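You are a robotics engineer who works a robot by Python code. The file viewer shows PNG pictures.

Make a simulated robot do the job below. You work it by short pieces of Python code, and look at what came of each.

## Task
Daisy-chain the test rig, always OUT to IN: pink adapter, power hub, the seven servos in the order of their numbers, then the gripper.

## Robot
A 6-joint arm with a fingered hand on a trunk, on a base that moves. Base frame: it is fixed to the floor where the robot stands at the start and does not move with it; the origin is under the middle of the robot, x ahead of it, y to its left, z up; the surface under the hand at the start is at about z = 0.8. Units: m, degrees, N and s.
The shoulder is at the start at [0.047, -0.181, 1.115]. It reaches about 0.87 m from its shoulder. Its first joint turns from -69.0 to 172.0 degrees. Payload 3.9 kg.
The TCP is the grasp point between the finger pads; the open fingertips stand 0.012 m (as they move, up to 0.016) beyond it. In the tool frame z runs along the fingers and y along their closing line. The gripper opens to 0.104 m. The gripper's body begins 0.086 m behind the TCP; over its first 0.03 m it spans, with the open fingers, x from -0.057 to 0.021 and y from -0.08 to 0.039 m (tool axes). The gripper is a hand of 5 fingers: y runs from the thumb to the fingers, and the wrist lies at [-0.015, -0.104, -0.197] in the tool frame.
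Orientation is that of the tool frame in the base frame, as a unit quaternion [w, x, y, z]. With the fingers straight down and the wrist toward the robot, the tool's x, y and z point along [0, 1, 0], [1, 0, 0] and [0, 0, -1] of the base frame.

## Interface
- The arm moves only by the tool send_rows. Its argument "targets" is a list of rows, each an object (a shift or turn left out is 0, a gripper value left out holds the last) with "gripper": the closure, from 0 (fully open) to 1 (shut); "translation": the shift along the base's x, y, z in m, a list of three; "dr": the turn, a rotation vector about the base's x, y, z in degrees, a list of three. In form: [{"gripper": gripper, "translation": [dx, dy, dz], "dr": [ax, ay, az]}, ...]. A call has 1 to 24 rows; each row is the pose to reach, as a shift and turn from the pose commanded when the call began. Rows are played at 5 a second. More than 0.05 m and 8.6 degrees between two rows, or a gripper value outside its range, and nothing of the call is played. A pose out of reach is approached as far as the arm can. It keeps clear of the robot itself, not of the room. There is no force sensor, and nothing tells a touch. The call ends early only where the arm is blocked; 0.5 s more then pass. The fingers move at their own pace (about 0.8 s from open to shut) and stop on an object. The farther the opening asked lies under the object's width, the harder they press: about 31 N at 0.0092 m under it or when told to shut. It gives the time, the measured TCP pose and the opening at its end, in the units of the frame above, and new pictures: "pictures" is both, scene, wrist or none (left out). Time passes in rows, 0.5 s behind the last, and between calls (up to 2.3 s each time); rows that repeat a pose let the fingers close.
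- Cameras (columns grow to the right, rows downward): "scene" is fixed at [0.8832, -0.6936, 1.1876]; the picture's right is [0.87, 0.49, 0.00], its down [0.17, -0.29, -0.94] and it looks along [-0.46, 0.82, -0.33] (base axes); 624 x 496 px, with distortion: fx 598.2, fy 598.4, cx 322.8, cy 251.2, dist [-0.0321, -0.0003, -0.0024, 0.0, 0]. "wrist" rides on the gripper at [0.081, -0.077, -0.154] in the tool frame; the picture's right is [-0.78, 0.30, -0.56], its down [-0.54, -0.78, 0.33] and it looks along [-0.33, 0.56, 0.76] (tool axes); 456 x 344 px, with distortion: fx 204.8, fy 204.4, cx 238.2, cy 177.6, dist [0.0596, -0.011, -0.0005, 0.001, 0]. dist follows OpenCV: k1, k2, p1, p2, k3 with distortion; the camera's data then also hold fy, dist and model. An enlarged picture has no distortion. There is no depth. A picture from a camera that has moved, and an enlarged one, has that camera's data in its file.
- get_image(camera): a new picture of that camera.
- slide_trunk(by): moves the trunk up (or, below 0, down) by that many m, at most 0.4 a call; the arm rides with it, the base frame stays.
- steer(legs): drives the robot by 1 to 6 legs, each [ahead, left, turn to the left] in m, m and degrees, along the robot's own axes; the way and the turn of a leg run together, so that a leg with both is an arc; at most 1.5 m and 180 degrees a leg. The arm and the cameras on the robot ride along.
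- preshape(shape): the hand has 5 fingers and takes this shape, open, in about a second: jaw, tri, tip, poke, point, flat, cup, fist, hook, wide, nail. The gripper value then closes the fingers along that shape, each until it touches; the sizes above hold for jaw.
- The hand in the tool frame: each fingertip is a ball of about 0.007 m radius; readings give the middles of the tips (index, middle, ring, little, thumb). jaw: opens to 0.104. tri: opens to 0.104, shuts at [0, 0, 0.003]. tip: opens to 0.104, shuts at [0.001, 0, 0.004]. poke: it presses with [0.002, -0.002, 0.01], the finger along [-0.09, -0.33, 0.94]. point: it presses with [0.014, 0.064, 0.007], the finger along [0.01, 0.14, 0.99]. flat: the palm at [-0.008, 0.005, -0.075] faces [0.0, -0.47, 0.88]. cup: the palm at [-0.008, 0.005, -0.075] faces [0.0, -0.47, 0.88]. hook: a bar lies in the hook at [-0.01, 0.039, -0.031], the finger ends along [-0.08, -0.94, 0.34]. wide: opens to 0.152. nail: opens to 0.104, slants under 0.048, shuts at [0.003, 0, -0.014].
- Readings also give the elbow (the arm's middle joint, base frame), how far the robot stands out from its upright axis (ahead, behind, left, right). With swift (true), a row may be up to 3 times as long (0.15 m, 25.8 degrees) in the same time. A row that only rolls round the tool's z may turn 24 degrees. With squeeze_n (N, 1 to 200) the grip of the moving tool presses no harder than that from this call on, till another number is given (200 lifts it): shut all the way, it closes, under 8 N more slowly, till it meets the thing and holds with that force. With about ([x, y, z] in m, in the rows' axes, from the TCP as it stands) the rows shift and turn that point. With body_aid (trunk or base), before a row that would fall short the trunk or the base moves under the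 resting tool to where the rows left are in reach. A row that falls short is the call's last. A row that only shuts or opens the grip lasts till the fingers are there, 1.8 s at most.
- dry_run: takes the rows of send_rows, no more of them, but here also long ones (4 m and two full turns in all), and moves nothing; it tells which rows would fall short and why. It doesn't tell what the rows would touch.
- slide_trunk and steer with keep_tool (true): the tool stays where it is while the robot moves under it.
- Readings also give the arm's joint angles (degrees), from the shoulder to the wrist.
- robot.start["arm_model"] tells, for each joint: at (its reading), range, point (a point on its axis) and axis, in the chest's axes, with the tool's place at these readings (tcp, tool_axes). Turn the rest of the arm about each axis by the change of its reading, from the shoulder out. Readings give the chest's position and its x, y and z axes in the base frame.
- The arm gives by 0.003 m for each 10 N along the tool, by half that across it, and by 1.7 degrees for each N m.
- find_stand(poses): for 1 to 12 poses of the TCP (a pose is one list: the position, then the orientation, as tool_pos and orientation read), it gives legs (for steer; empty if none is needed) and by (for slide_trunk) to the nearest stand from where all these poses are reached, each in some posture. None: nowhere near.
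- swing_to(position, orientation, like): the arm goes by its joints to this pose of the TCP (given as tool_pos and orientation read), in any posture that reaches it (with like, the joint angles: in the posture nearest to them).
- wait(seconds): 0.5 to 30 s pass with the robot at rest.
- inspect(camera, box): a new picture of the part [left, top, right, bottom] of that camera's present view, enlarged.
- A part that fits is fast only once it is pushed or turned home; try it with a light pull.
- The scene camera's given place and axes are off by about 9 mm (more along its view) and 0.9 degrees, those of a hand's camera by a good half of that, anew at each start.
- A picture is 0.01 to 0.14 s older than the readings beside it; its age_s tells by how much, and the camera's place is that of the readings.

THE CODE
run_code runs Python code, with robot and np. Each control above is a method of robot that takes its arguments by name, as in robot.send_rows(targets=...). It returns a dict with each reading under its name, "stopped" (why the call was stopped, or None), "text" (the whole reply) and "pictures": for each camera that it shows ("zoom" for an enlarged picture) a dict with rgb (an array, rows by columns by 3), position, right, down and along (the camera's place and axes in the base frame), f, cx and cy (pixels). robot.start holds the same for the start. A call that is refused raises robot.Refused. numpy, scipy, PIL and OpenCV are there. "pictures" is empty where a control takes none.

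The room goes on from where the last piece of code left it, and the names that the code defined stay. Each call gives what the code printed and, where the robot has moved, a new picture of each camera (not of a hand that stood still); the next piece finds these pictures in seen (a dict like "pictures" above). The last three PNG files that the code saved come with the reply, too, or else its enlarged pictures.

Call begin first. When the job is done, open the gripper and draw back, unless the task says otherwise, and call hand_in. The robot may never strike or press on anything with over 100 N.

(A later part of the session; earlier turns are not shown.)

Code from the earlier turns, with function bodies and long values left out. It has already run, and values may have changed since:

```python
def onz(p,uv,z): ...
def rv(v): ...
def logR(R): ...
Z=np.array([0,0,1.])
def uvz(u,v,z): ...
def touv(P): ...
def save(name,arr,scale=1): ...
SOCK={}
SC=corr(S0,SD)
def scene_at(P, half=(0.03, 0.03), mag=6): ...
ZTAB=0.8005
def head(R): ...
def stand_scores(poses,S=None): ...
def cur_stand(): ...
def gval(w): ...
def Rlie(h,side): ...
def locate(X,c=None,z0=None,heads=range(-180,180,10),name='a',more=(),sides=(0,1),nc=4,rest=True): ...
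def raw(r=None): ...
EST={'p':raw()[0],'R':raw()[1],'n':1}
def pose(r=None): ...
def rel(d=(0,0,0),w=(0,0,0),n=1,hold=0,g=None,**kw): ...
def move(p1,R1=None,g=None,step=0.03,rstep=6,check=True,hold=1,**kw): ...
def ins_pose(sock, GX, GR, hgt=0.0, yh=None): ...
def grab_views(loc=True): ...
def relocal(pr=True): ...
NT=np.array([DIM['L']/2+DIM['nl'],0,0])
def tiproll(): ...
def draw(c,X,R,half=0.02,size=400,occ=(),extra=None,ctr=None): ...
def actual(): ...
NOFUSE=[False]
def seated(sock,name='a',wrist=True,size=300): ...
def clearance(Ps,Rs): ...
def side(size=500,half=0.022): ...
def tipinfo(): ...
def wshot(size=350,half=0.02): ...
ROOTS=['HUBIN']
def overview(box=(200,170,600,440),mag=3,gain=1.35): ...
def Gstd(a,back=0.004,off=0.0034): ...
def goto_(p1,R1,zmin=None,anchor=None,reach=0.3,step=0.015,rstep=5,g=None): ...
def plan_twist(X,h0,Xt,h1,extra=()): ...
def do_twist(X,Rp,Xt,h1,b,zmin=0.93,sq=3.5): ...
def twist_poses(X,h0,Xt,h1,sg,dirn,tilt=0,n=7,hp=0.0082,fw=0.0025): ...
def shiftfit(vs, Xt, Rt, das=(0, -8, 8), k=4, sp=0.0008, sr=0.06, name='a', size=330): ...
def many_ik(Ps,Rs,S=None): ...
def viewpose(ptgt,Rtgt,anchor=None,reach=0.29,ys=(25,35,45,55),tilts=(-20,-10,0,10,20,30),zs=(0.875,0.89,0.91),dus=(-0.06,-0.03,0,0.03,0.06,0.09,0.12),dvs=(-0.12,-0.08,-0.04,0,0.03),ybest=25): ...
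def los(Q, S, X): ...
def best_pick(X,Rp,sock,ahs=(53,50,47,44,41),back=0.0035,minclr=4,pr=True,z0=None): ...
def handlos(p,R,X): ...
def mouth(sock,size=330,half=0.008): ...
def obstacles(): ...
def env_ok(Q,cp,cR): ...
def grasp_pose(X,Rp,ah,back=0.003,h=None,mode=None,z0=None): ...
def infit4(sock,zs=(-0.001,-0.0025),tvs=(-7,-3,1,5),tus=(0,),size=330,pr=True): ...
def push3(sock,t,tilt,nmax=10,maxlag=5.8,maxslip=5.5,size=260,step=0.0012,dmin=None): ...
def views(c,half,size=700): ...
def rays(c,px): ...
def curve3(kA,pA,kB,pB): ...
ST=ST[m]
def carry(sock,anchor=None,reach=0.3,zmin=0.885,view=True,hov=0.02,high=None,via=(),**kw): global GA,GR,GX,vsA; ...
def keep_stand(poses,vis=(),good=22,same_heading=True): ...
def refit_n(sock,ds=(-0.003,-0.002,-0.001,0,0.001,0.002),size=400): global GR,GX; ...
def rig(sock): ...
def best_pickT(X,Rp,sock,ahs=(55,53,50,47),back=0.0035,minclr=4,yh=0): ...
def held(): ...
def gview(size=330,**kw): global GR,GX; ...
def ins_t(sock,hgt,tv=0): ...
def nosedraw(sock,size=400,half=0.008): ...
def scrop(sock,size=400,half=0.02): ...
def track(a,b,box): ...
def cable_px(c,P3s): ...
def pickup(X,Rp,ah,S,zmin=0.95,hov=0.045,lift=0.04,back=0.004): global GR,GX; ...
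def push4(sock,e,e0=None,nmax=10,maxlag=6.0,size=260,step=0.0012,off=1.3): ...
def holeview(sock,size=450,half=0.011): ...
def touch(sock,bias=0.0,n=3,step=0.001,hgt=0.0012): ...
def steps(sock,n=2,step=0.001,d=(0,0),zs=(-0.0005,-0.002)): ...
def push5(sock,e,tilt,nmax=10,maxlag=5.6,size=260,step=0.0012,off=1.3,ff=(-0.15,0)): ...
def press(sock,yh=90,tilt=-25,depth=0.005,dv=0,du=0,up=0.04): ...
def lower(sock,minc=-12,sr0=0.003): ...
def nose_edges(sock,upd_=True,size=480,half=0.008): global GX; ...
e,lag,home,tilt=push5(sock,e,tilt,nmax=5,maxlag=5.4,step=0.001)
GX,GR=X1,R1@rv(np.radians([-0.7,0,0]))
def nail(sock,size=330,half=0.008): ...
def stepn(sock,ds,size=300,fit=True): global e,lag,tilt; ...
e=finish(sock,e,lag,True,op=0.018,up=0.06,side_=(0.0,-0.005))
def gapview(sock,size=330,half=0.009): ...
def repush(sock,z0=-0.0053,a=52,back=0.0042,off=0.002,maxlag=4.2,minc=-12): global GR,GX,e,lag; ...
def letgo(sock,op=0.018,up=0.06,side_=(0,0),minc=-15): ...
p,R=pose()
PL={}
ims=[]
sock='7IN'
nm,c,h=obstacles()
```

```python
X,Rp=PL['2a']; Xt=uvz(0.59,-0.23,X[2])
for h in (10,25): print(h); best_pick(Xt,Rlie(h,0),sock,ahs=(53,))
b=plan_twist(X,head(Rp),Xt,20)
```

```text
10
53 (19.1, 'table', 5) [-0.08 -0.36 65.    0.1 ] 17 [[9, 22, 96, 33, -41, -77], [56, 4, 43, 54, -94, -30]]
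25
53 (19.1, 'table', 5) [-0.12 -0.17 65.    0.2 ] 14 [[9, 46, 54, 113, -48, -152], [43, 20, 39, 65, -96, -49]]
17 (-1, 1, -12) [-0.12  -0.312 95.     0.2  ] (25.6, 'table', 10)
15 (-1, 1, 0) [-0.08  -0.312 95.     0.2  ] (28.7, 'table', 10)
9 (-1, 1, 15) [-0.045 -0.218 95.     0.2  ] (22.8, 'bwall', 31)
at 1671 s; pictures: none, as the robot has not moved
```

```python
S95=ST[np.abs(ST[:,2]-95)<3]; PI=[ins_pose(sock,*Gstd(51),-0.006),ins_pose(sock,*Gstd(51),0.03)]
scI,QI=stand_scores(PI,S95); scI=np.where(los(QI[0],S95,PI[0][0]-0.012*Z)<0.005,3,scI); good=S95[scI>18]; print(good.round(3).tolist(),scI[scI>18].round())
for (u,v) in ((0.59,-0.23),(0.53,-0.21),(0.47,-0.2)):
    row=[]
    for h in range(-60,61,15):
        pk,Rk=grasp_pose(uvz(u,v,X[2]),Rlie(h,0),53,0.0035,h=0.0074,z0=ZTAB); c=clearance([pk],[Rk])
        sc,_=stand_scores([(pk,Rk),(pk+0.045*Z,Rk)],good); row.append('%d:c%.0f/s%.0f@%d'%(h,c[0],sc.max(),sc.argmax()))
    print(u,v,' '.join(row))
```

```text
[[-0.16, -0.36, 95.0, 0.1], [-0.16, -0.312, 95.0, 0.1], [-0.16, -0.218, 95.0, 0.2], [-0.12, -0.36, 95.0, 0.1], [-0.12, -0.312, 95.0, 0.1], [-0.12, -0.312, 95.0, 0.2], [-0.12, -0.265, 95.0, 0.2], [-0.12, -0.218, 95.0, 0.2], [-0.08, -0.36, 95.0, 0.2], [-0.08, -0.312, 95.0, 0.2], [-0.08, -0.265, 95.0, 0.2], [-0.045, -0.265, 95.0, 0.2]] [25. 24. 21. 28. 21. 26. 25. 21. 31. 28. 22. 19.]
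0.59 -0.23 -60:c18/s37@9 -45:c19/s34@8 -30:c19/s24@8 -15:c19/s9@6 0:c19/s7@9 15:c19/s-6@5 30:c19/s-7@11 45:c19/s-9@6 60:c19/s-0@0
0.53 -0.21 -60:c-1/s36@5 -45:c19/s37@8 -30:c19/s27@8 -15:c19/s18@8 0:c19/s6@6 15:c19/s7@9 30:c19/s-4@8 45:c19/s-10@11 60:c19/s-12@7
0.47 -0.2 -60:c-13/s-99@0 -45:c19/s33@5 -30:c19/s25@9 -15:c19/s20@8 0:c19/s12@8 15:c19/s8@9 30:c19/s3@9 45:c19/s-7@9 60:c19/s-15@11
at 1671 s; pictures: none, as the robot has not moved
```

```python
Xt=uvz(0.60,-0.26,X[2]); b=plan_twist(X,head(Rp),Xt,-52)
for tl in (0,-12,15):
    L,dh=twist_poses(X,head(Rp),Xt,-52,-1,-1,tl); sc,_=stand_scores(L+[(L[0][0]+0.05*Z,L[0][1])],good); print(tl,round(dh),sc.round(),clearance([a for a,b_ in L],[b_ for a,b_ in L]))
```

```text
7 (-1, -1, 15) [-0.015 -0.075 85.     0.2  ] (13.2, 'bwall', 31)
3 (-1, -1, 0) [-0.045 -0.17  85.     0.2  ] (28.7, 'table', 10)
0 (-1, -1, -12) [ -0.16   -0.312 105.      0.2  ] (25.6, 'table', 10)
0 -55 [-99. -99. -99. -99. -99. -99. -99.  -7. -99. -99. -99. -99.] (28.7, 'table', 10)
-12 -55 [ -9. -99. -99. -99.  -7. -99. -99.  -9.  -1.  -3.  -9. -99.] (25.6, 'table', 10)
15 -55 [-99. -99. -99. -99. -99. -99. -99. -99. -99. -99. -99.  -3.] (13.2, 'bwall', 31)
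at 1671 s; pictures: none, as the robot has not moved
```

```python
Xt=uvz(0.60,-0.25,X[2])
for h1 in (5,-15):
  for tl in (0,-12,15):
    L,dh=twist_poses(X,head(Rp),Xt,h1,-1,1 if h1>head(Rp) else -1,tl); sc,_=stand_scores(L+[(L[0][0]+0.05*Z,L[0][1])],good); print(h1,tl,round(dh),sc.round(),clearance([a for a,b_ in L],[b_ for a,b_ in L]))
for tl in (0,-12,15):
    L,dh=twist_poses(Xt,10,Xt,-55,1,-1,tl); sc,_=stand_scores(L+[(L[0][0]+0.05*Z,L[0][1])],good); print('2nd',tl,round(dh),sc.round(),clearance([a for a,b_ in L],[b_ for a,b_ in L]))
for tl in (0,-12,-25):
    L,dh=twist_poses(X,head(Rp),Xt,-52,1,-1,tl); sc,_=stand_scores(L+[(L[0][0]+0.05*Z,L[0][1])],good); print('one',tl,round(dh),sc.round(),clearance([a for a,b_ in L],[b_ for a,b_ in L]))
```

```text
5 0 2 [-99.   5. -99.   4. -99. -99. -99.  -7.  10.  14.   9. -99.] (28.7, 'table', 10)
5 -12 2 [ 10. -99. -99. -99.  -7.  17.  11.   5.  17.   8. -99. -99.] (25.6, 'table', 10)
5 15 2 [-99. -99. -99. -99. -99. -99. -99. -99. -99. -99. -99.   6.] (22.8, 'bwall', 31)
-15 0 -18 [-99. -11. -99.  -7. -99. -99. -99.  -7. -12.  -0.   9. -99.] (28.7, 'table', 10)
-15 -12 -18 [ -5. -99. -99. -99.  -7.  -4.   9.   5.   3.   8. -99. -99.] (25.6, 'table', 10)
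-15 15 -18 [-99. -99. -99. -99. -99. -99. -99. -99. -99. -99. -99.   7.] (22.8, 'bwall', 31)
2nd 0 -65 [ -2. -99. -99. -99. -99. -99. -99. -99.   7.   3.  -0.  -5.] (28.7, 'table', 10)
2nd -12 -65 [-99. -99. -99. -99. -99. -99. -99. -99. -99. -99. -99.  -4.] (25.6, 'table', 10)
2nd 15 -65 [ -2.  -5. -99. -99. -99.   4.  -5.  -5.   1. -99.  -4.  -2.] (30.7, 'table', 10)
one 0 -55 [-99. -99. -99. -99. -99. -99. -99. -99. -99. -99. -99. -99.] (-7.0, 'chair', 30)
one -12 -55 [-99. -99. -99. -99. -99. -99. -99. -99. -99. -99. -99. -99.] (17.5, 'chair', 30)
one -25 -55 [-99. -99. -99. -99. -99. -99. -99. -99. -99. -99. -99. -99.] (11.0, 'bwall', 30)
at 1671 s; pictures: none, as the robot has not moved
```

```python
for (u,v) in ((0.60,-0.25),(0.55,-0.23),(0.50,-0.22),(0.45,-0.22)):
    row=[]
    for h in range(-15,61,15):
        pk,Rk=grasp_pose(uvz(u,v,X[2]),Rlie(h,0),53,0.0035,h=0.0074,z0=ZTAB); c=clearance([pk],[Rk])
        sc,_=stand_scores([(pk,Rk),(pk+0.045*Z,Rk)],S95); row.append('%d:c%.0f/s%.0f@%s'%(h,c[0],sc.max(),S95[sc.argmax()][[0,1,3]].round(2).tolist()))
    print(u,v,' '.join(row))
    row=[]
    for tl in (0,15,30):
        Xi=uvz(u,v,X[2]); L,dh=twist_poses(Xi,20,Xi,-50,1,-1,tl); sc,_=stand_scores(L+[(L[0][0]+0.05*Z,L[0][1])],S95); row.append('t%d:s%.0f@%s'%(tl,sc.max(),S95[sc.argmax()][[0,1,3]].round(2).tolist()))
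    print('    twist',row)
```

```text
0.6 -0.25 -15:c19/s8@[-0.08, -0.26, 0.2] 0:c19/s7@[-0.08, -0.31, 0.2] 15:c19/s-4@[-0.12, -0.36, 0.2] 30:c19/s1@[-0.08, -0.12, 0.2] 45:c19/s-6@[-0.12, -0.12, 0.1] 60:c19/s-1@[-0.16, -0.26, 0.0]
    twist ['t0:s7@[-0.08, -0.36, 0.2]', 't15:s9@[-0.12, -0.36, 0.2]', 't30:s8@[-0.16, -0.36, 0.2]']
0.55 -0.23 -15:c19/s13@[-0.16, -0.36, 0.2] 0:c19/s7@[-0.12, -0.31, 0.2] 15:c19/s4@[-0.08, -0.31, 0.2] 30:c19/s-2@[-0.08, -0.36, 0.2] 45:c19/s-7@[-0.04, -0.03, 0.2] 60:c19/s-8@[-0.16, -0.22, 0.1]
    twist ['t0:s9@[-0.12, -0.36, 0.2]', 't15:s10@[-0.16, -0.36, 0.2]', 't30:s-1@[-0.08, -0.31, 0.2]']
0.5 -0.22 -15:c19/s18@[-0.08, -0.36, 0.2] 0:c19/s8@[-0.16, -0.31, 0.2] 15:c19/s7@[-0.12, -0.36, 0.2] 30:c19/s-2@[-0.12, -0.36, 0.2] 45:c19/s-10@[-0.08, -0.31, 0.2] 60:c19/s-3@[-0.16, -0.36, 0.1]
    twist ['t0:s10@[-0.16, -0.36, 0.2]', 't15:s5@[-0.16, -0.36, 0.2]', 't30:s-3@[-0.16, -0.22, 0.2]']
0.45 -0.22 -15:c19/s19@[-0.08, -0.36, 0.2] 0:c19/s11@[-0.08, -0.36, 0.2] 15:c19/s7@[-0.16, -0.36, 0.2] 30:c19/s8@[-0.08, -0.36, 0.2] 45:c19/s-5@[-0.08, -0.31, 0.2] 60:c19/s-16@[-0.08, -0.26, 0.2]
    twist ['t0:s7@[-0.16, -0.36, 0.2]', 't15:s2@[-0.16, -0.36, 0.2]', 't30:s-99@[-0.16, -0.36, 0.0]']
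at 1671 s; pictures: none, as the robot has not moved
```

```python
for H in (85,75):
    SH=ST[np.abs(ST[:,2]-H)<3]; scI,QI=stand_scores(PI,SH); scI=np.where(los(QI[0],SH,PI[0][0]-0.012*Z)<0.005,3,scI); good=SH[scI>16]; sI=scI[scI>16]; print(H,len(good))
    for (u,v) in ((0.60,-0.25),(0.53,-0.23),(0.47,-0.22)):
        row=[]
        for h in range(-15,46,15):
            pk,Rk=grasp_pose(uvz(u,v,X[2]),Rlie(h,0),53,0.0035,h=0.0074,z0=ZTAB)
            sc,_=stand_scores([(pk,Rk),(pk+0.045*Z,Rk)],good); i=np.minimum(sc,sI).argmax(); row.append('%d:s%.0f/%.0f@%s'%(h,sc[i],sI[i],good[i][[0,1,3]].round(2).tolist()))
        print(u,v,' '.join(row))
```

```text
85 24
0.6 -0.25 -15:s14/21@[-0.08, -0.36, 0.2] 0:s7/30@[-0.08, -0.22, 0.2] 15:s-4/30@[-0.08, -0.22, 0.2] 30:s-9/24@[-0.02, -0.22, 0.2] 45:s4/30@[-0.08, -0.31, 0.2]
0.53 -0.23 -15:s18/21@[-0.08, -0.36, 0.2] 0:s8/30@[-0.08, -0.22, 0.2] 15:s2/21@[-0.08, -0.36, 0.2] 30:s-5/27@[-0.04, -0.22, 0.2] 45:s-13/24@[-0.02, -0.22, 0.2]
0.47 -0.22 -15:s16/30@[-0.08, -0.31, 0.2] 0:s9/21@[-0.08, -0.36, 0.2] 15:s8/33@[-0.04, -0.26, 0.2] 30:s6/33@[-0.04, -0.26, 0.2] 45:s-11/27@[-0.04, -0.22, 0.2]
75 30
0.6 -0.25 -15:s21/18@[-0.12, -0.36, 0.1] 0:s15/18@[-0.12, -0.36, 0.1] 15:s6/21@[-0.12, -0.22, 0.2] 30:s11/23@[-0.08, -0.26, 0.2] 45:s10/24@[-0.04, -0.26, 0.2]
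0.53 -0.23 -15:s14/19@[-0.08, -0.31, 0.2] 0:s15/18@[-0.12, -0.36, 0.1] 15:s11/19@[-0.08, -0.31, 0.2] 30:s4/23@[-0.08, -0.26, 0.2] 45:s13/23@[-0.08, -0.26, 0.2]
0.47 -0.22 -15:s13/23@[-0.08, -0.26, 0.2] 0:s14/18@[-0.12, -0.36, 0.1] 15:s11/19@[-0.08, -0.31, 0.2] 30:s9/19@[-0.08, -0.31, 0.2] 45:s7/23@[-0.08, -0.26, 0.2]
at 1671 s; pictures: none, as the robot has not moved
```

```python
for Xt in (uvz(0.52,-0.22,X[2]),uvz(0.56,-0.2,X[2])):
  for h1 in (-20,-30):
    row=[]
    for tl in (-22,-12,0,15):
        L,dh=twist_poses(X,head(Rp),Xt,h1,-1,-1,tl); sc,_=stand_scores(L+[(L[0][0]+0.05*Z,L[0][1])],S95); row.append('t%d:s%.0f@%s c%.0f'%(tl,sc.max(),S95[sc.argmax()][[0,1,3]].round(3).tolist(),clearance([a for a,b_ in L],[b_ for a,b_ in L])[0]))
    print(touv(Xt)[:2],h1,row)
```

```text
[ 0.52 -0.22] -20 ['t-22:s4@[-0.16, -0.312, 0.2] c20', 't-12:s8@[-0.12, -0.36, 0.2] c26', 't0:s0@[-0.08, -0.36, 0.2] c29', 't15:s5@[-0.045, -0.123, 0.2] c23']
[ 0.52 -0.22] -30 ['t-22:s0@[-0.16, -0.218, 0.2] c20', 't-12:s0@[-0.12, -0.312, 0.2] c26', 't0:s1@[-0.08, -0.36, 0.2] c29', 't15:s3@[-0.045, -0.075, 0.2] c23']
[ 0.56 -0.2 ] -20 ['t-22:s8@[-0.16, -0.218, 0.2] c20', 't-12:s11@[-0.12, -0.265, 0.2] c26', 't0:s8@[-0.08, -0.312, 0.2] c29', 't15:s7@[-0.045, -0.123, 0.2] c23']
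[ 0.56 -0.2 ] -30 ['t-22:s-0@[-0.16, -0.218, 0.2] c20', 't-12:s5@[-0.12, -0.218, 0.2] c26', 't0:s4@[-0.08, -0.265, 0.2] c29', 't15:s7@[-0.045, -0.123, 0.2] c23']
at 1671 s; pictures: none, as the robot has not moved
```

```python
def twist95(X,h0,Xt,h1,sgs=(1,-1),tls=(-12,0,15),pr=True):
    out=[]; c=cur_stand(); SS=np.vstack([c,np.c_[S95[:,:2],np.full(len(S95),c[2]),S95[:,3]]])
    for sg in sgs:
        for tl in tls:
            dirn=1 if (h1-h0+180)%360-180>0 else -1; L,dh=twist_poses(X,h0,Xt,h1,sg,dirn,tl); cl=clearance([a for a,b_ in L],[b_ for a,b_ in L])
            if cl[0]<4: continue
            sc,_=stand_scores(L+[(L[0][0]+0.05*Z,L[0][1])],SS); v=np.minimum(sc,15)-np.linalg.norm((SS-c)*[15,15,0,10],axis=1)-1.0*(np.arange(len(SS))>0); i=v.argmax(); out.append((v[i],sc[i],sg,dirn,tl,SS[i],cl))
    out.sort(key=lambda x:-x[0])
    if pr:
        for o_ in out[:3]: print(round(o_[1]),o_[2:5],o_[5].round(3),o_[6])
    return out[0]
Xt=uvz(0.56,-0.225,X[2]); b=twist95(X,head(Rp),Xt,-5); assert b[1]>7
im=do_twist(X,Rp,Xt,-5,b,zmin=0.96); X,Rp=locate(Xt,heads=range(-40,61,10),sides=(0,),name='b'); save('a',im)
```

```text
14 (-1, -1, -12) [-0.12  -0.312 94.6    0.2  ] (25.6, 'table', 10)
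10 (-1, -1, 0) [-0.08 -0.36 94.6   0.2 ] (28.7, 'table', 10)
7 (-1, -1, 15) [-0.045 -0.17  94.6    0.2  ] (22.8, 'bwall', 31)
ride [ 0.35 -0.01  0.96] -> [ 0.4  -0.01  0.96]
stand [-0.119 -0.316 94.4    0.2  ]
hand corr [-0.3 -1.3  0.7] [(66, 66)]
hand corr [ 0.4 -0.4 -0. ] [(78, 81)]
idx [0.8, 11.5, 4.3] th [0.1, -12.3, 3.3] d 23.8 w 7.9
idx [0.9, 11.9, 4.3] th [0.0, -10.6, 3.5] d 22.5 w 8.3
plug [ 0.5654 -0.2231  0.8047] head 12.5 up [ 0.   -0.03  1.  ] score 1.18 iou 0.89 next [(1.16, 0, 13), (1.16, 0, 12), (1.13, 0, 12)]
at 1693 s; pictures: scene, wrist, b.png, a.png
```

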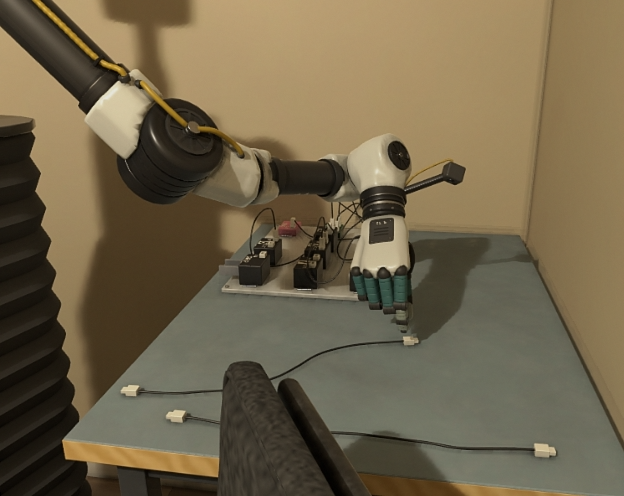

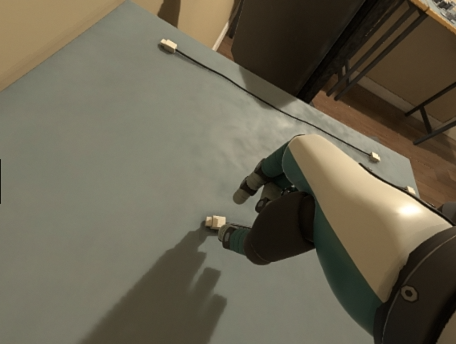

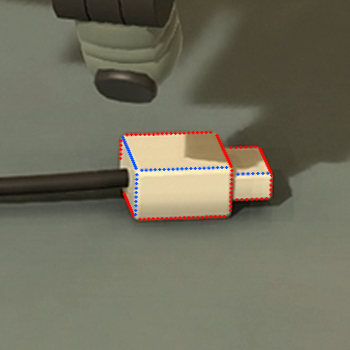

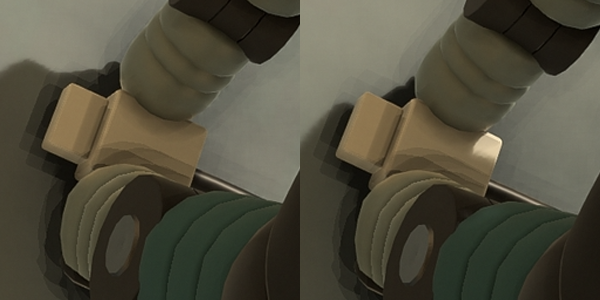

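```python
Xt=uvz(0.585,-0.225,X[2]); b=twist95(X,head(Rp),Xt,-60,tls=(0,15,25)); assert b[1]>6
im=do_twist(X,Rp,Xt,-60,b,zmin=0.93); X,Rp=locate(Xt,heads=range(-80,11,10),sides=(0,),name='b'); save('a',im)
```

```text
12 (1, -1, 0) [-0.12 -0.36 94.4   0.2 ] (28.7, 'table', 10)
12 (1, -1, 15) [-0.16 -0.36 94.4   0.2 ] (30.7, 'table', 10)
6 (1, -1, 25) [-0.16 -0.36 94.4   0.2 ] (29.9, 'table', 5)
ride [ 0.6  -0.14  0.95] -> [ 0.59 -0.19  0.95]
stand [-0.118 -0.357 94.3    0.2  ]
hand corr [ 0.7 -0.4  0.3] [(73, 73)]
hand corr [-0.   0.4  0.5] [(78, 78)]
idx [0.5, 9.7, 4.8] th [-0.2, -13.3, 3.3] d 23.1 w 3.1
idx [0.9, 10.1, 3.9] th [-0.2, -13.3, 3.3] d 23.4 w 3.1
plug [ 0.5895 -0.2276  0.8046] head -28.9 up [ 0.   -0.03  1.  ] score 1.15 iou 0.87 next [(1.13, 0, -29), (1.09, 0, -29), (0.75, 0, -41)]
at 1717 s; pictures: scene, wrist, b.png, a.png
```

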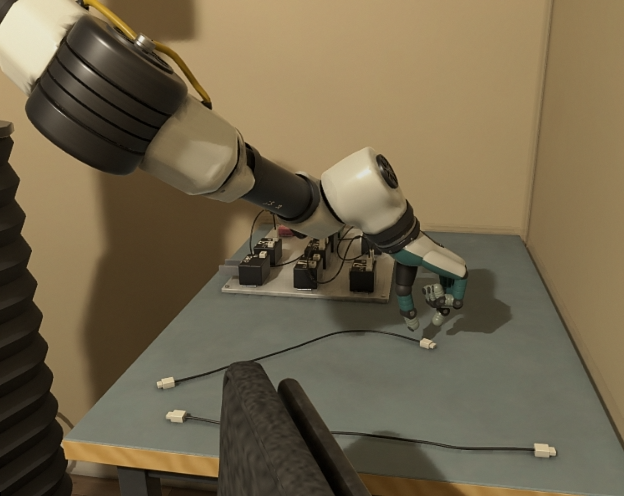

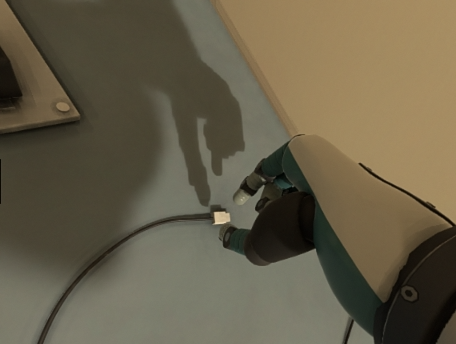

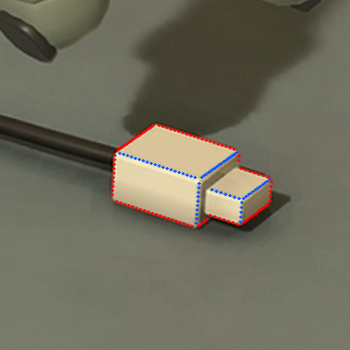

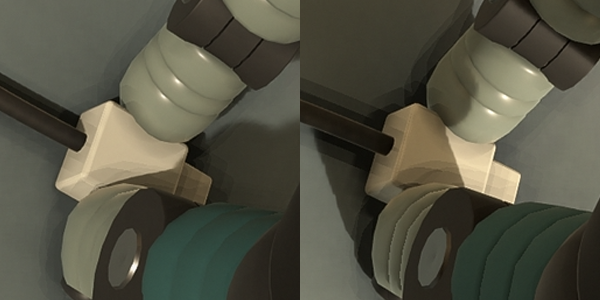

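```python
sock='7IN'; S=np.array([-0.08,-0.36,cur_stand()[2],0.2]); pk,Rk=grasp_pose(X,Rp,53,0.0035,h=0.0074,z0=ZTAB)
print(clearance([pk],[Rk]),stand_scores([(pk,Rk),(pk+0.045*Z,Rk)],S[None])[0],stand_scores(PI,S[None])[0])
ok=pickup(X,Rp,53,S,zmin=0.90); print(ok)
```

```text
(19.1, 'table', 5) [24.2183] [31.0329]
clr (19.1, 'table', 5)
ride [ 0.5  -0.19  0.96] -> [ 0.54 -0.2   0.96]
stand [-0.078 -0.362 94.2    0.2  ]
hand corr [0.5 0.1 0.9] [(62, 69)]
hand corr [ 0.4 -0.3  1.3] [(72, 72)]
hand corr [ 0.3 -0.4  0.6] [(71, 71)]
final off [0.4 0.4 1.4]
PC in plug [-3.8  1.4  2.9]
idx [1.3, 11.9, 5.3] th [0.5, -9.9, 3.1] d 21.9 w 5.8
idx [1.3, 11.6, 3.8] th [0.0, -12.9, 3.1] d 24.5 w 5.9
in hand [ 1.1 -1.2  8.5] W a 53.4 n.y -0.0 roll 0.0 pinch in plug [-3.8  1.2  3.3] 
idx [1.3, 11.6, 3.8] th [0.0, -12.9, 3.1] d 24.5 w 5.9
True
at 1731 s; pictures: scene, wrist, a.png
```

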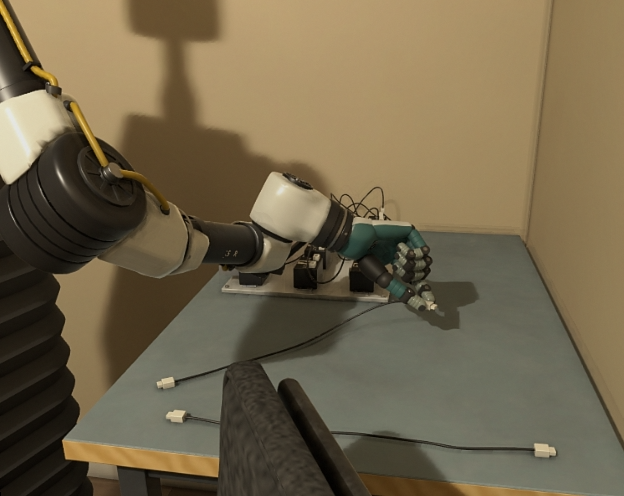

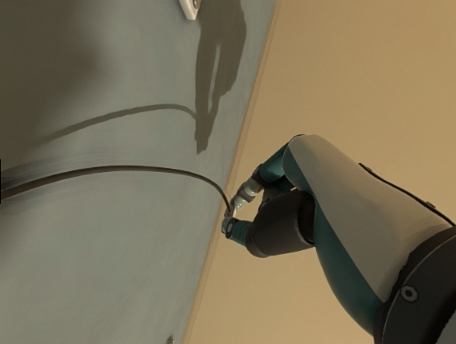

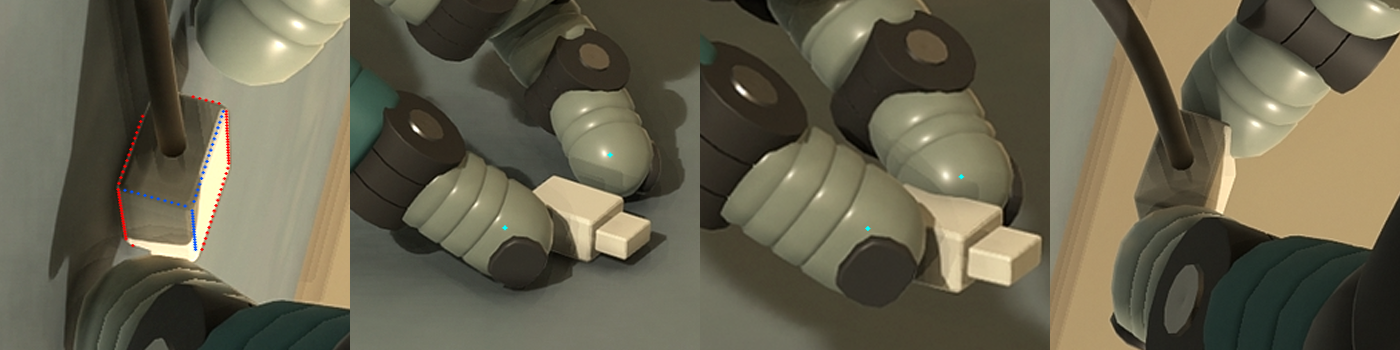

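```python
pH,RHh=ins_pose(sock,GX,GR,0.02)
Pv,Rv=viewpose(pH,RHh,None,ys=(25,35,45),tilts=(-35,-20,-10),zs=(0.90,0.92),dus=(0.04,0.07,0.1),dvs=(-0.12,-0.1,-0.08),ybest=25)
p,R=pose(); goto_(p+uvz(-0.02,0.04,0.035),R); goto_(Pv,Rv,zmin=0.895); print(tipinfo()); relocal()
vsA=grab_views(); GX,GR=shiftfit(vsA,GX,GR,name='a',size=400); print(tiproll())
```

```text
view [ 0.507 -0.121  0.9  ] (25, -10) 16
idx [1.3, 11.6, 3.8] th [0.0, -12.9, 3.1] d 24.5 w 5.9
reloc [-1.2 -0.8 -0.8] 4 0.11
reloc [0. 0. 0.] 4 0.07
in hand [ 1.4 -1.1  8.1] W a 50.4 n.y 2.8 roll 2.8 pinch in plug [-3.   1.1  3.5] [(0.56, 99), (0.67, 46)]
in hand [ 1.4 -1.1  8. ] W a 50.5 n.y 3.1 roll 2.8 pinch in plug [-3.   1.1  3.5] [(0.56, 98), (0.67, 46)]
tips d 24.5 roll 3.4 ny -2.4
at 1736 s; pictures: scene, wrist, a.png
```

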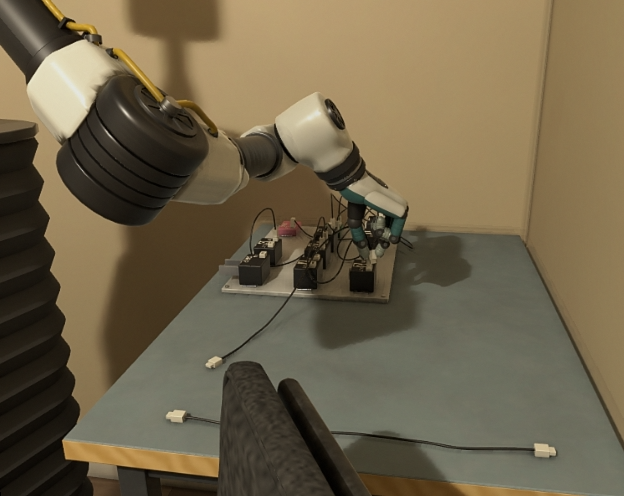

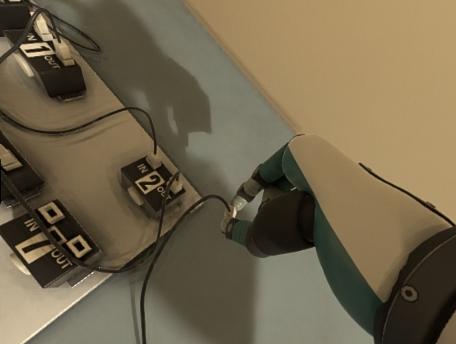

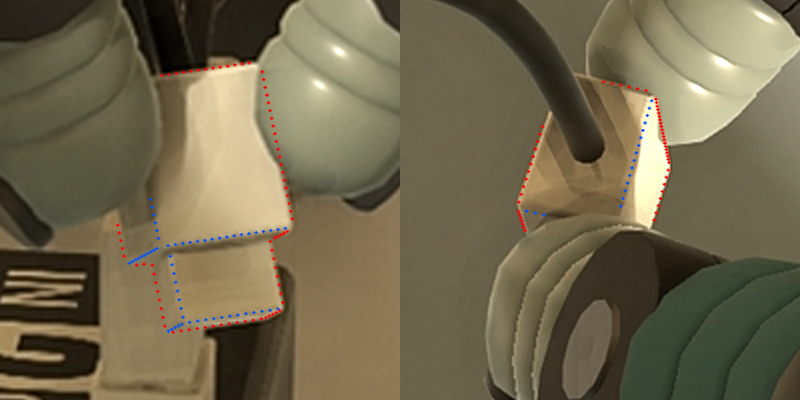

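```python
pH,RHh=ins_pose(sock,GX,GR,0.02); p,R=pose(); w=logR(RHh@R.T); print(clearance([pH,pH-0.027*Z],[RHh,RHh]))
goto_(uvz(0.47,-0.11,0.935),rv(w*0.1)@R); goto_(uvz(0.41,-0.075,0.93),rv(w*0.35)@R); relocal(); vsB=grab_views(); X2,R2=shiftfit(vsB,GX,GR,name=None,size=400)
goto_(np.r_[pH[:2],0.925],RHh); relocal(); vsC=grab_views(); print(tipinfo(),tiproll())
GX,GR=shiftfit(vsB+vsC,X2,R2,name='a',size=400); save('b',overview((190,130,430,375),4))
```

```text
(-1.5, '2INroot', 19)
reloc [1.4 0.5 0.5] 14 0.17
reloc [ 0.1 -0.  -0.1] 14 0.17
in hand [ 1.2 -0.9  8.2] W a 50.9 n.y 2.9 roll 2.2 pinch in plug [-3.3  0.9  3.5] [(0.58, 88), (0.58, 46)]
in hand [ 1.3 -0.9  8.3] W a 50.7 n.y 3.2 roll 2.4 pinch in plug [-3.3  1.   3.5] [(0.58, 88), (0.58, 46)]
reloc [-0.6  0.2 -0.7] 10 0.12
reloc [-0.1  0.   0.1] 9 0.11
idx [1.4, 12.1, 4.5] th [-0.4, -11.0, 2.5] d 23.3 w 4.9 tips d 23.3 roll 6.6 ny -4.1
in hand [ 0.9 -1.   8.4] W a 46.9 n.y -0.7 roll 4.9 pinch in plug [-3.5  0.6  3.6] [(0.56, 88), (0.54, 42), (0.63, 41), (0.6, 42)]
in hand [ 0.9 -1.   8.4] W a 46.9 n.y -0.9 roll 5.1 pinch in plug [-3.5  0.6  3.6] [(0.56, 88), (0.54, 42), (0.63, 40), (0.6, 42)]
at 1742 s; pictures: scene, wrist, a.png, b.png
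```

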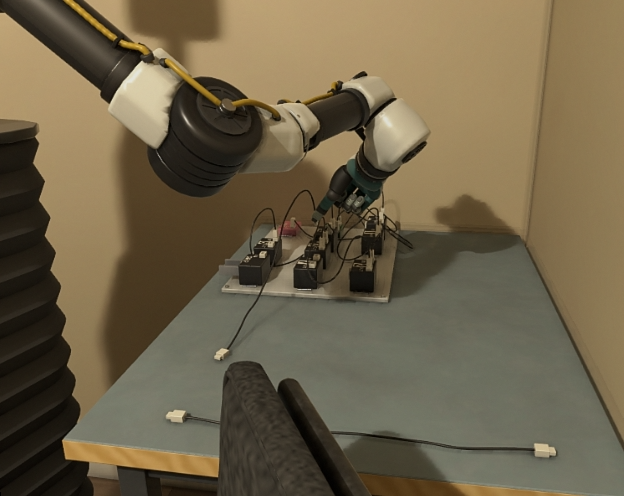

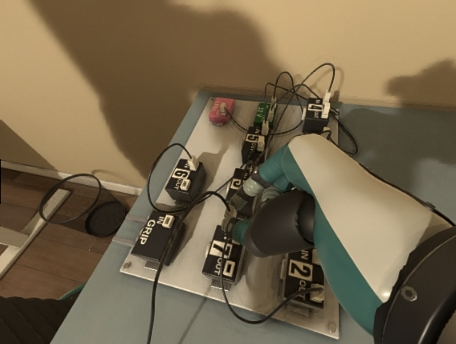

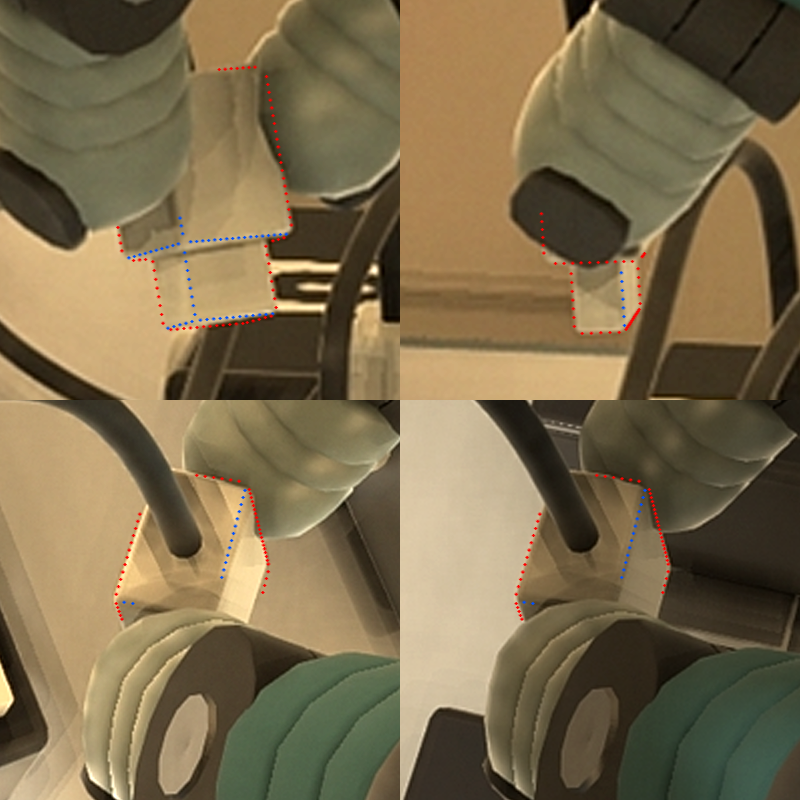

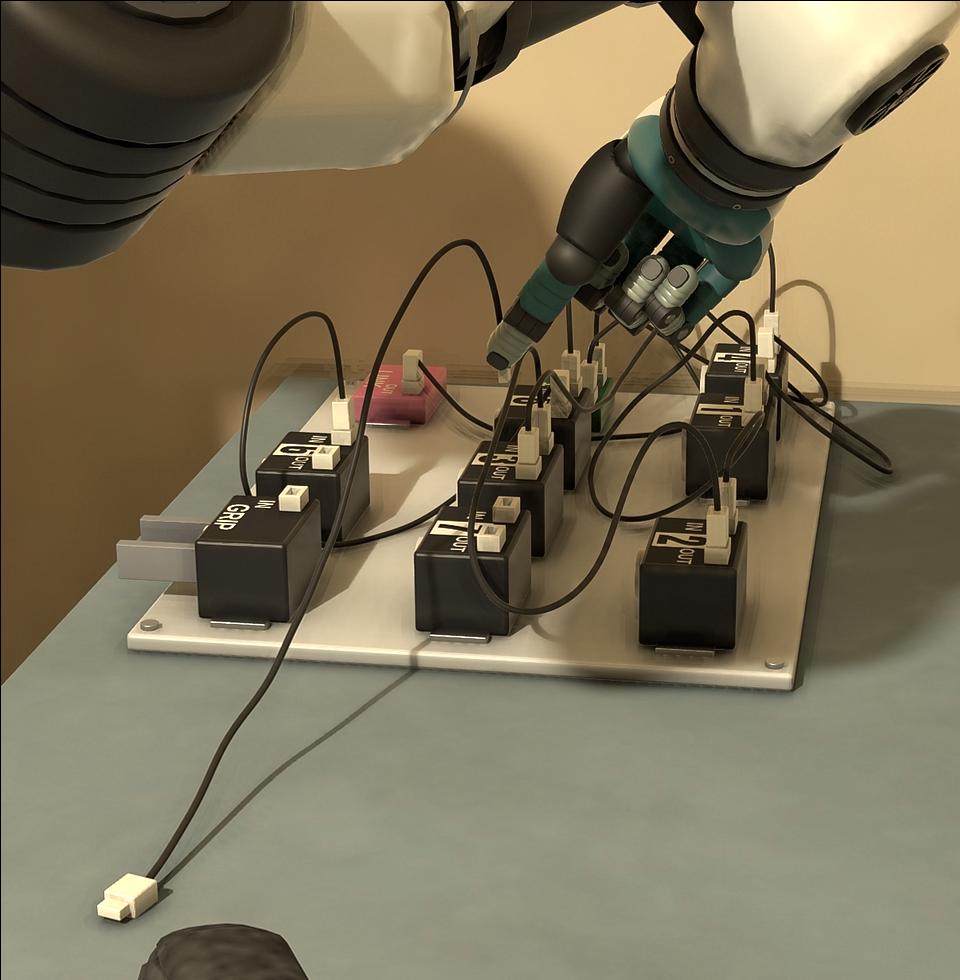

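```python
def twoviews(sock,hgt=0.028,yaw=-35,minc=-12,size=380):
    global GX,GR
    P,R=ins_pose(sock,GX,GR,hgt); move(P,R,step=0.012,minc=minc); c=P+R@GX; Q=rv(np.radians(yaw)*Z)
    move(c+Q@(P-c),Q@R,step=0.012,minc=minc); relocal(); v1=grab_views(); X1,R1=shiftfit(v1,GX,GR,name=None)
    move(P,R,step=0.012,minc=minc); relocal(); v2=grab_views(); X2,R2=shiftfit(v2,X1,R1,name=None,sr=np.array([0.03,0.06,0.01]),das=(0,))
    GX,GR=shiftfit(v1+v2,X1,R1,name='a',size=size); print(tiproll()); return v1,v2
P,R=ins_pose(sock,GX,GR,0.028); c=P+R@GX; Q=rv(np.radians(-35)*Z); print(clearance([P,c+Q@(P-c)],[R,Q@R]),many_ik([c+Q@(P-c)],[Q@R])[0])
vsB,vsC=twoviews(sock)
```

```text
(11.7, '2INroot', 16) [15.9527]
reloc [0.  0.2 1.2] 20 0.1
reloc [ 0.  0. -0.] 20 0.12
in hand [ 0.6 -1.1  8.2] W a 46.3 n.y 0.6 roll 4.5 pinch in plug [-3.5  0.9  3.3] [(0.58, 78), (0.65, 39)]
in hand [ 0.6 -1.1  8.2] W a 46.3 n.y 0.4 roll 4.6 pinch in plug [-3.5  0.9  3.3] [(0.58, 77), (0.65, 39)]
reloc [ 0.   0.5 -0.8] 7 0.1
reloc [-0.  0. -0.] 7 0.1
in hand [ 0.1 -1.8  8.4] W a 46.6 n.y 1.0 roll 3.9 pinch in plug [-3.9  1.6  3. ] [(0.57, 37), (0.63, 30)]
in hand [ 0.1 -1.8  8.3] W a 46.7 n.y 1.1 roll 3.6 pinch in plug [-3.9  1.7  3. ] [(0.57, 37), (0.63, 29)]
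in hand [ 0.4 -1.5  8.2] W a 46.4 n.y 1.9 roll 3.9 pinch in plug [-3.6  1.4  3.2] [(0.6, 62), (0.63, 31), (0.51, 33), (0.58, 31)]
in hand [ 0.4 -1.5  8.2] W a 46.3 n.y 1.8 roll 4.1 pinch in plug [-3.6  1.4  3.2] [(0.63, 63), (0.63, 31), (0.54, 33), (0.58, 31)]
tips d 21.9 roll 5.4 ny -2.8
at 1747 s; pictures: scene, wrist, a.png
```

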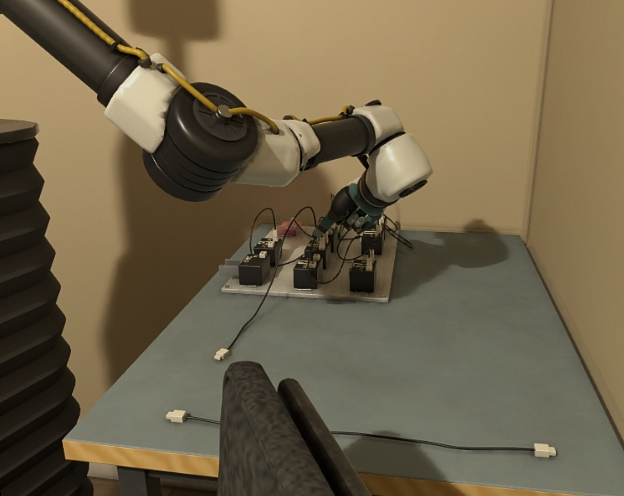

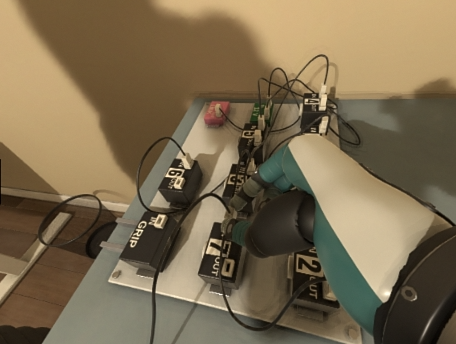

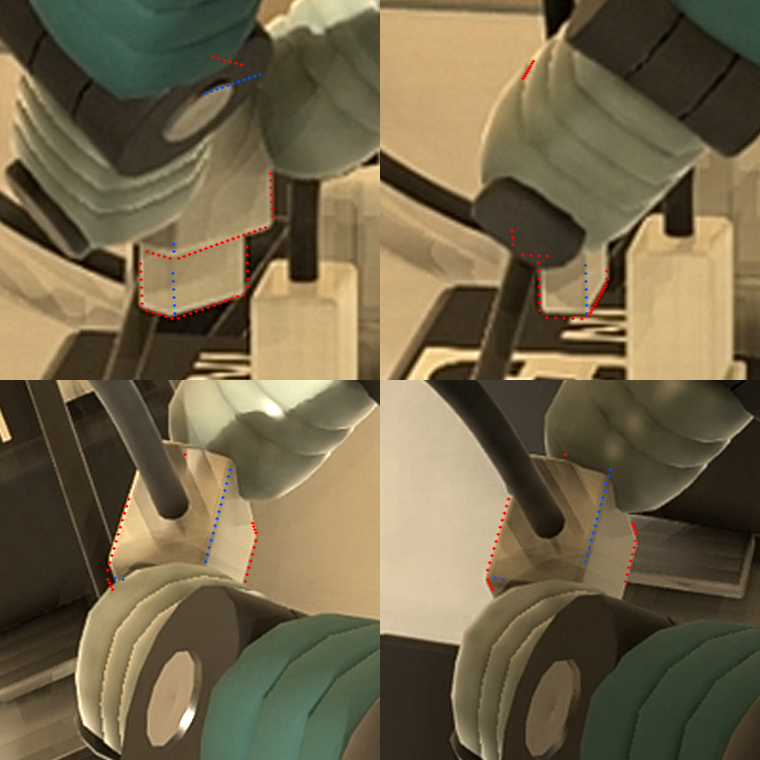

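```python
P,R=ins_pose(sock,GX,GR,-0.008); print(clearance([P],[R])); RT=list(ROOTS); ROOTS[:]=[]; print('no roots',clearance([P],[R])); ROOTS[:]=RT
lower(sock,minc=-14); dx,dy,im,R=nose_edges(sock,size=330); save('b',overview((260,160,440,310),5))
```

```text
(-8.2, '2INroot', 20)
no roots (3.5, '2INplug', 19)
reloc [ 0.4 -0.6  0.1] 9 0.18
idx [0.8, 11.6, 5.0] th [-0.3, -12.9, 2.5] d 24.7 w 4.8
tip-sock [-1.1  -0.64  8.42] tilt [ 0.8 -0.1] yaw 0.3 [(0.65, 43), (0.62, 32)] loc 9 | vs rigid [-0.4 -0.5 -0.4] tips d 23.3 roll 1.6 ny -6.3
in hand [ 0.6 -2.1  8.9] W a 45.5 n.y 1.9 roll 4.0 pinch in plug [-3.9  1.9  3.8] 
tip-sock [0.97 0.22 3.11] tilt [ 0.4 -0.2] yaw -0.2 [(0.65, 41), (0.6, 39)] loc 8 | vs rigid [ 0.2  0.  -0.3] tips d 23.8 roll 5.1 ny -3.6
in hand [ 0.2 -2.   9.1] W a 45.3 n.y 1.9 roll 4.0 pinch in plug [-4.2  1.9  3.7] 
nose dx 0.45 dy 0.13 rigid [0.99 0.24 3.13]
at 1750 s; pictures: scene, wrist, a.png, b.png
```

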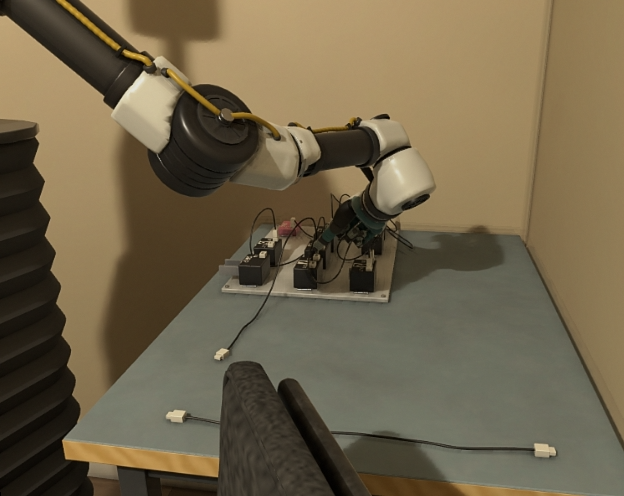

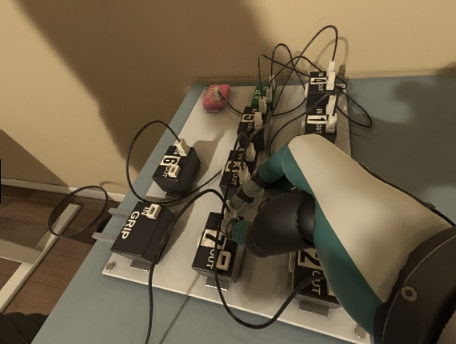

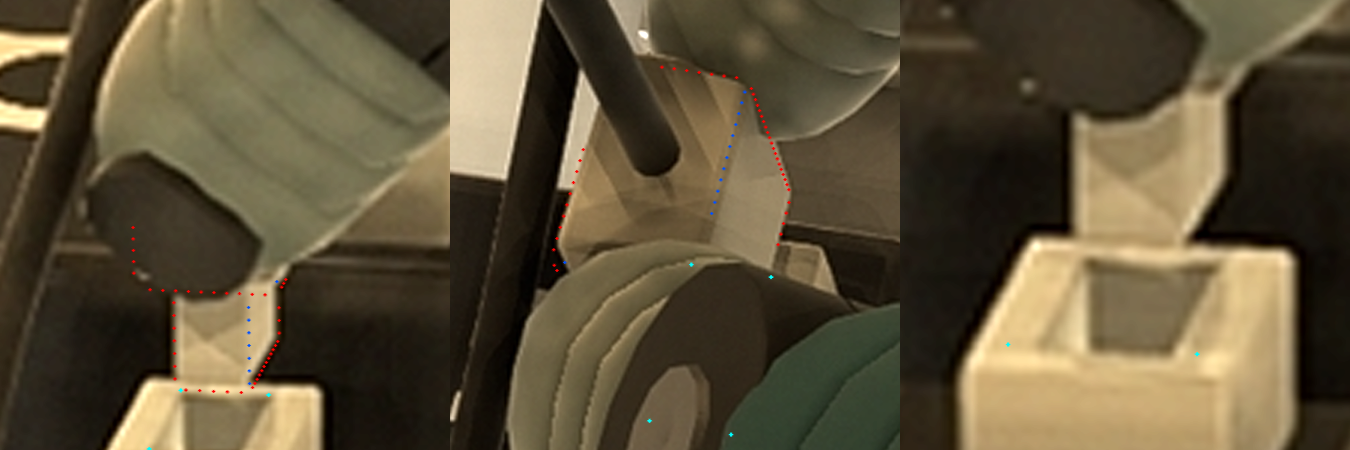

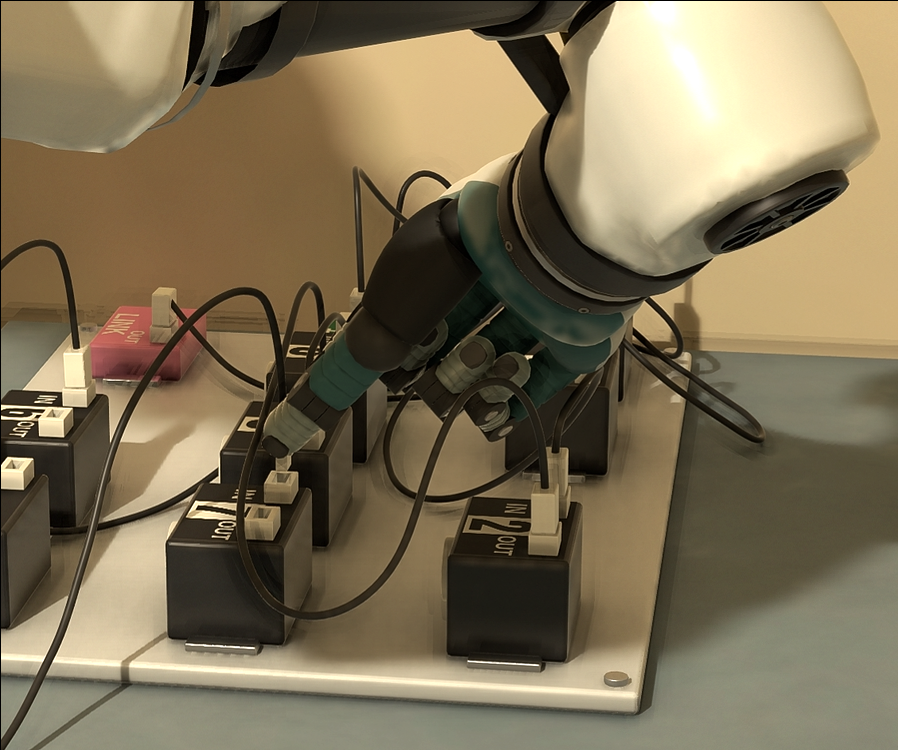

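```python
e,lag,t=touch(sock,0.0)
```

```text
[0.99 0.24 3.13]; [ 0.43 -0.52  2.16]; [ 0.84 -0.04  1.12]; [ 0.22 -0.78  1.11]; [0.67 0.72 1.34]; [-0.9  -0.23  1.37]; [-0.78 -0.19  1.34]; [-0.26  0.18  1.27]; 
rigid [ 0.2 -0.3  0.5] lag [ 0.4 -0.4  0.3] d 23.8 | fit [0.1 0.5 0.9] tilt [-1.  4.] yaw -0 [0.6, 0.6] 
rigid [-0.6  0.2 -0.5] lag [-0.4 -0.   0.2] d 23.8 | fit [ 0.2  0.1 -0.9] tilt [ 3. -2.] yaw 0 [0.56, 0.6] 
rigid [ 0.2  0.4 -1. ] lag [0.2 0.3 0.7] d 23.8 | fit [-0.1 -0.  -0.3] tilt [-1. -2.] yaw -0 [0.52, 0.62] 
rigid [-0.1 -0.  -1.9] lag [-0.  -0.   0.9] d 22.1 | fit [ 0.2 -0.1  0.2] tilt [-1. -0.] yaw -1 [0.53, 0.56]
at 1757 s; pictures: scene, wrist, a.png
```

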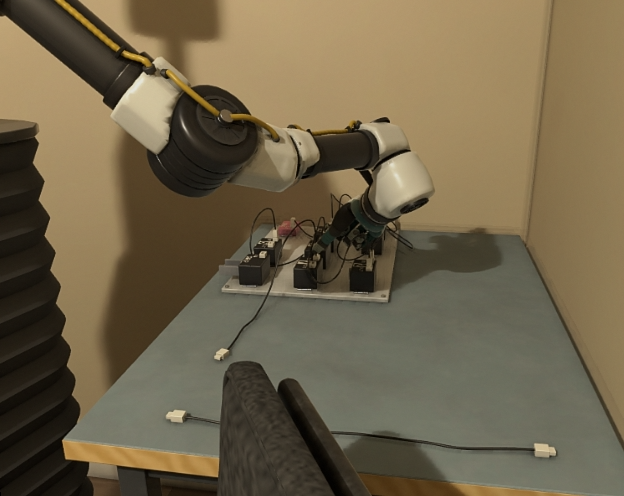

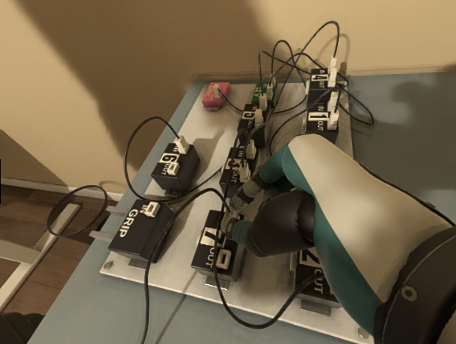

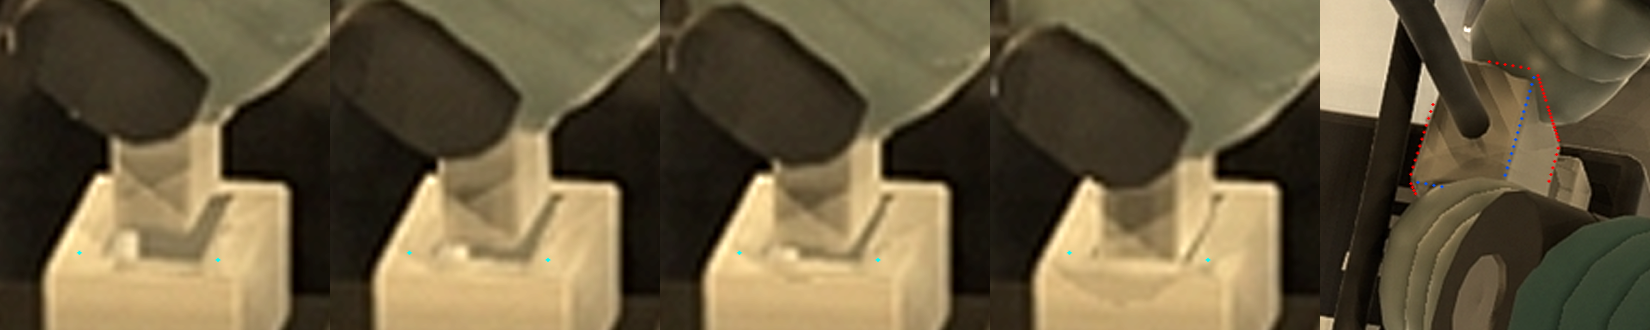

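```python
def stepz(sock,ds,stop=5.3):
    global e,lag,tilt
    ims=[]; click=False
    for d in ds:
        ep=e.copy(); rel(uvz(*d)/1000,n=2,hold=1); p,R=actual(); zr=touv(p+R@(GX+GR@NT)-SOCK[sock])[2]*1000
        im,e,lag,t,tilt,dd=infit4(sock,zs=sorted({max(min(zr+x,-0.5),-6)/1000 for x in (1.0,2.2)}),tvs=(-3,0,3),size=330); ims.append(np.vstack([mouth(sock),im[330:]]))
        if ep[2]-e[2]>1.6 and e[2]<-5.5: click=True; print('click'); break
        if lag[2]>stop or dd<18.5: break
    save('a',np.hstack(ims[-5:])); return click
stepz(sock,[(-0.1,0.1,-1.0)]*3)
```

```text
rigid [ 0.8  0.6 -2.5] lag [0.9 0.5 1.2] d 22.2 | fit [ 0.   0.2 -2.1] tilt [-2. -2.] yaw -0 [0.56, 0.59] 
rigid [ 0.1  0.7 -2.7] lag [0.3 0.5 2.1] d 22.2 | fit [ 0.   0.2 -2.1] tilt [ 0. -2.] yaw -1 [0.52, 0.61] 
rigid [ 1.2  1.1 -3.4] lag [1.6 0.8 2.3] d 22.2 | fit [ 0.2  0.3 -2.8] tilt [-2. -3.] yaw -0 [0.58, 0.58]
at 1760 s; pictures: scene, wrist, a.png
```

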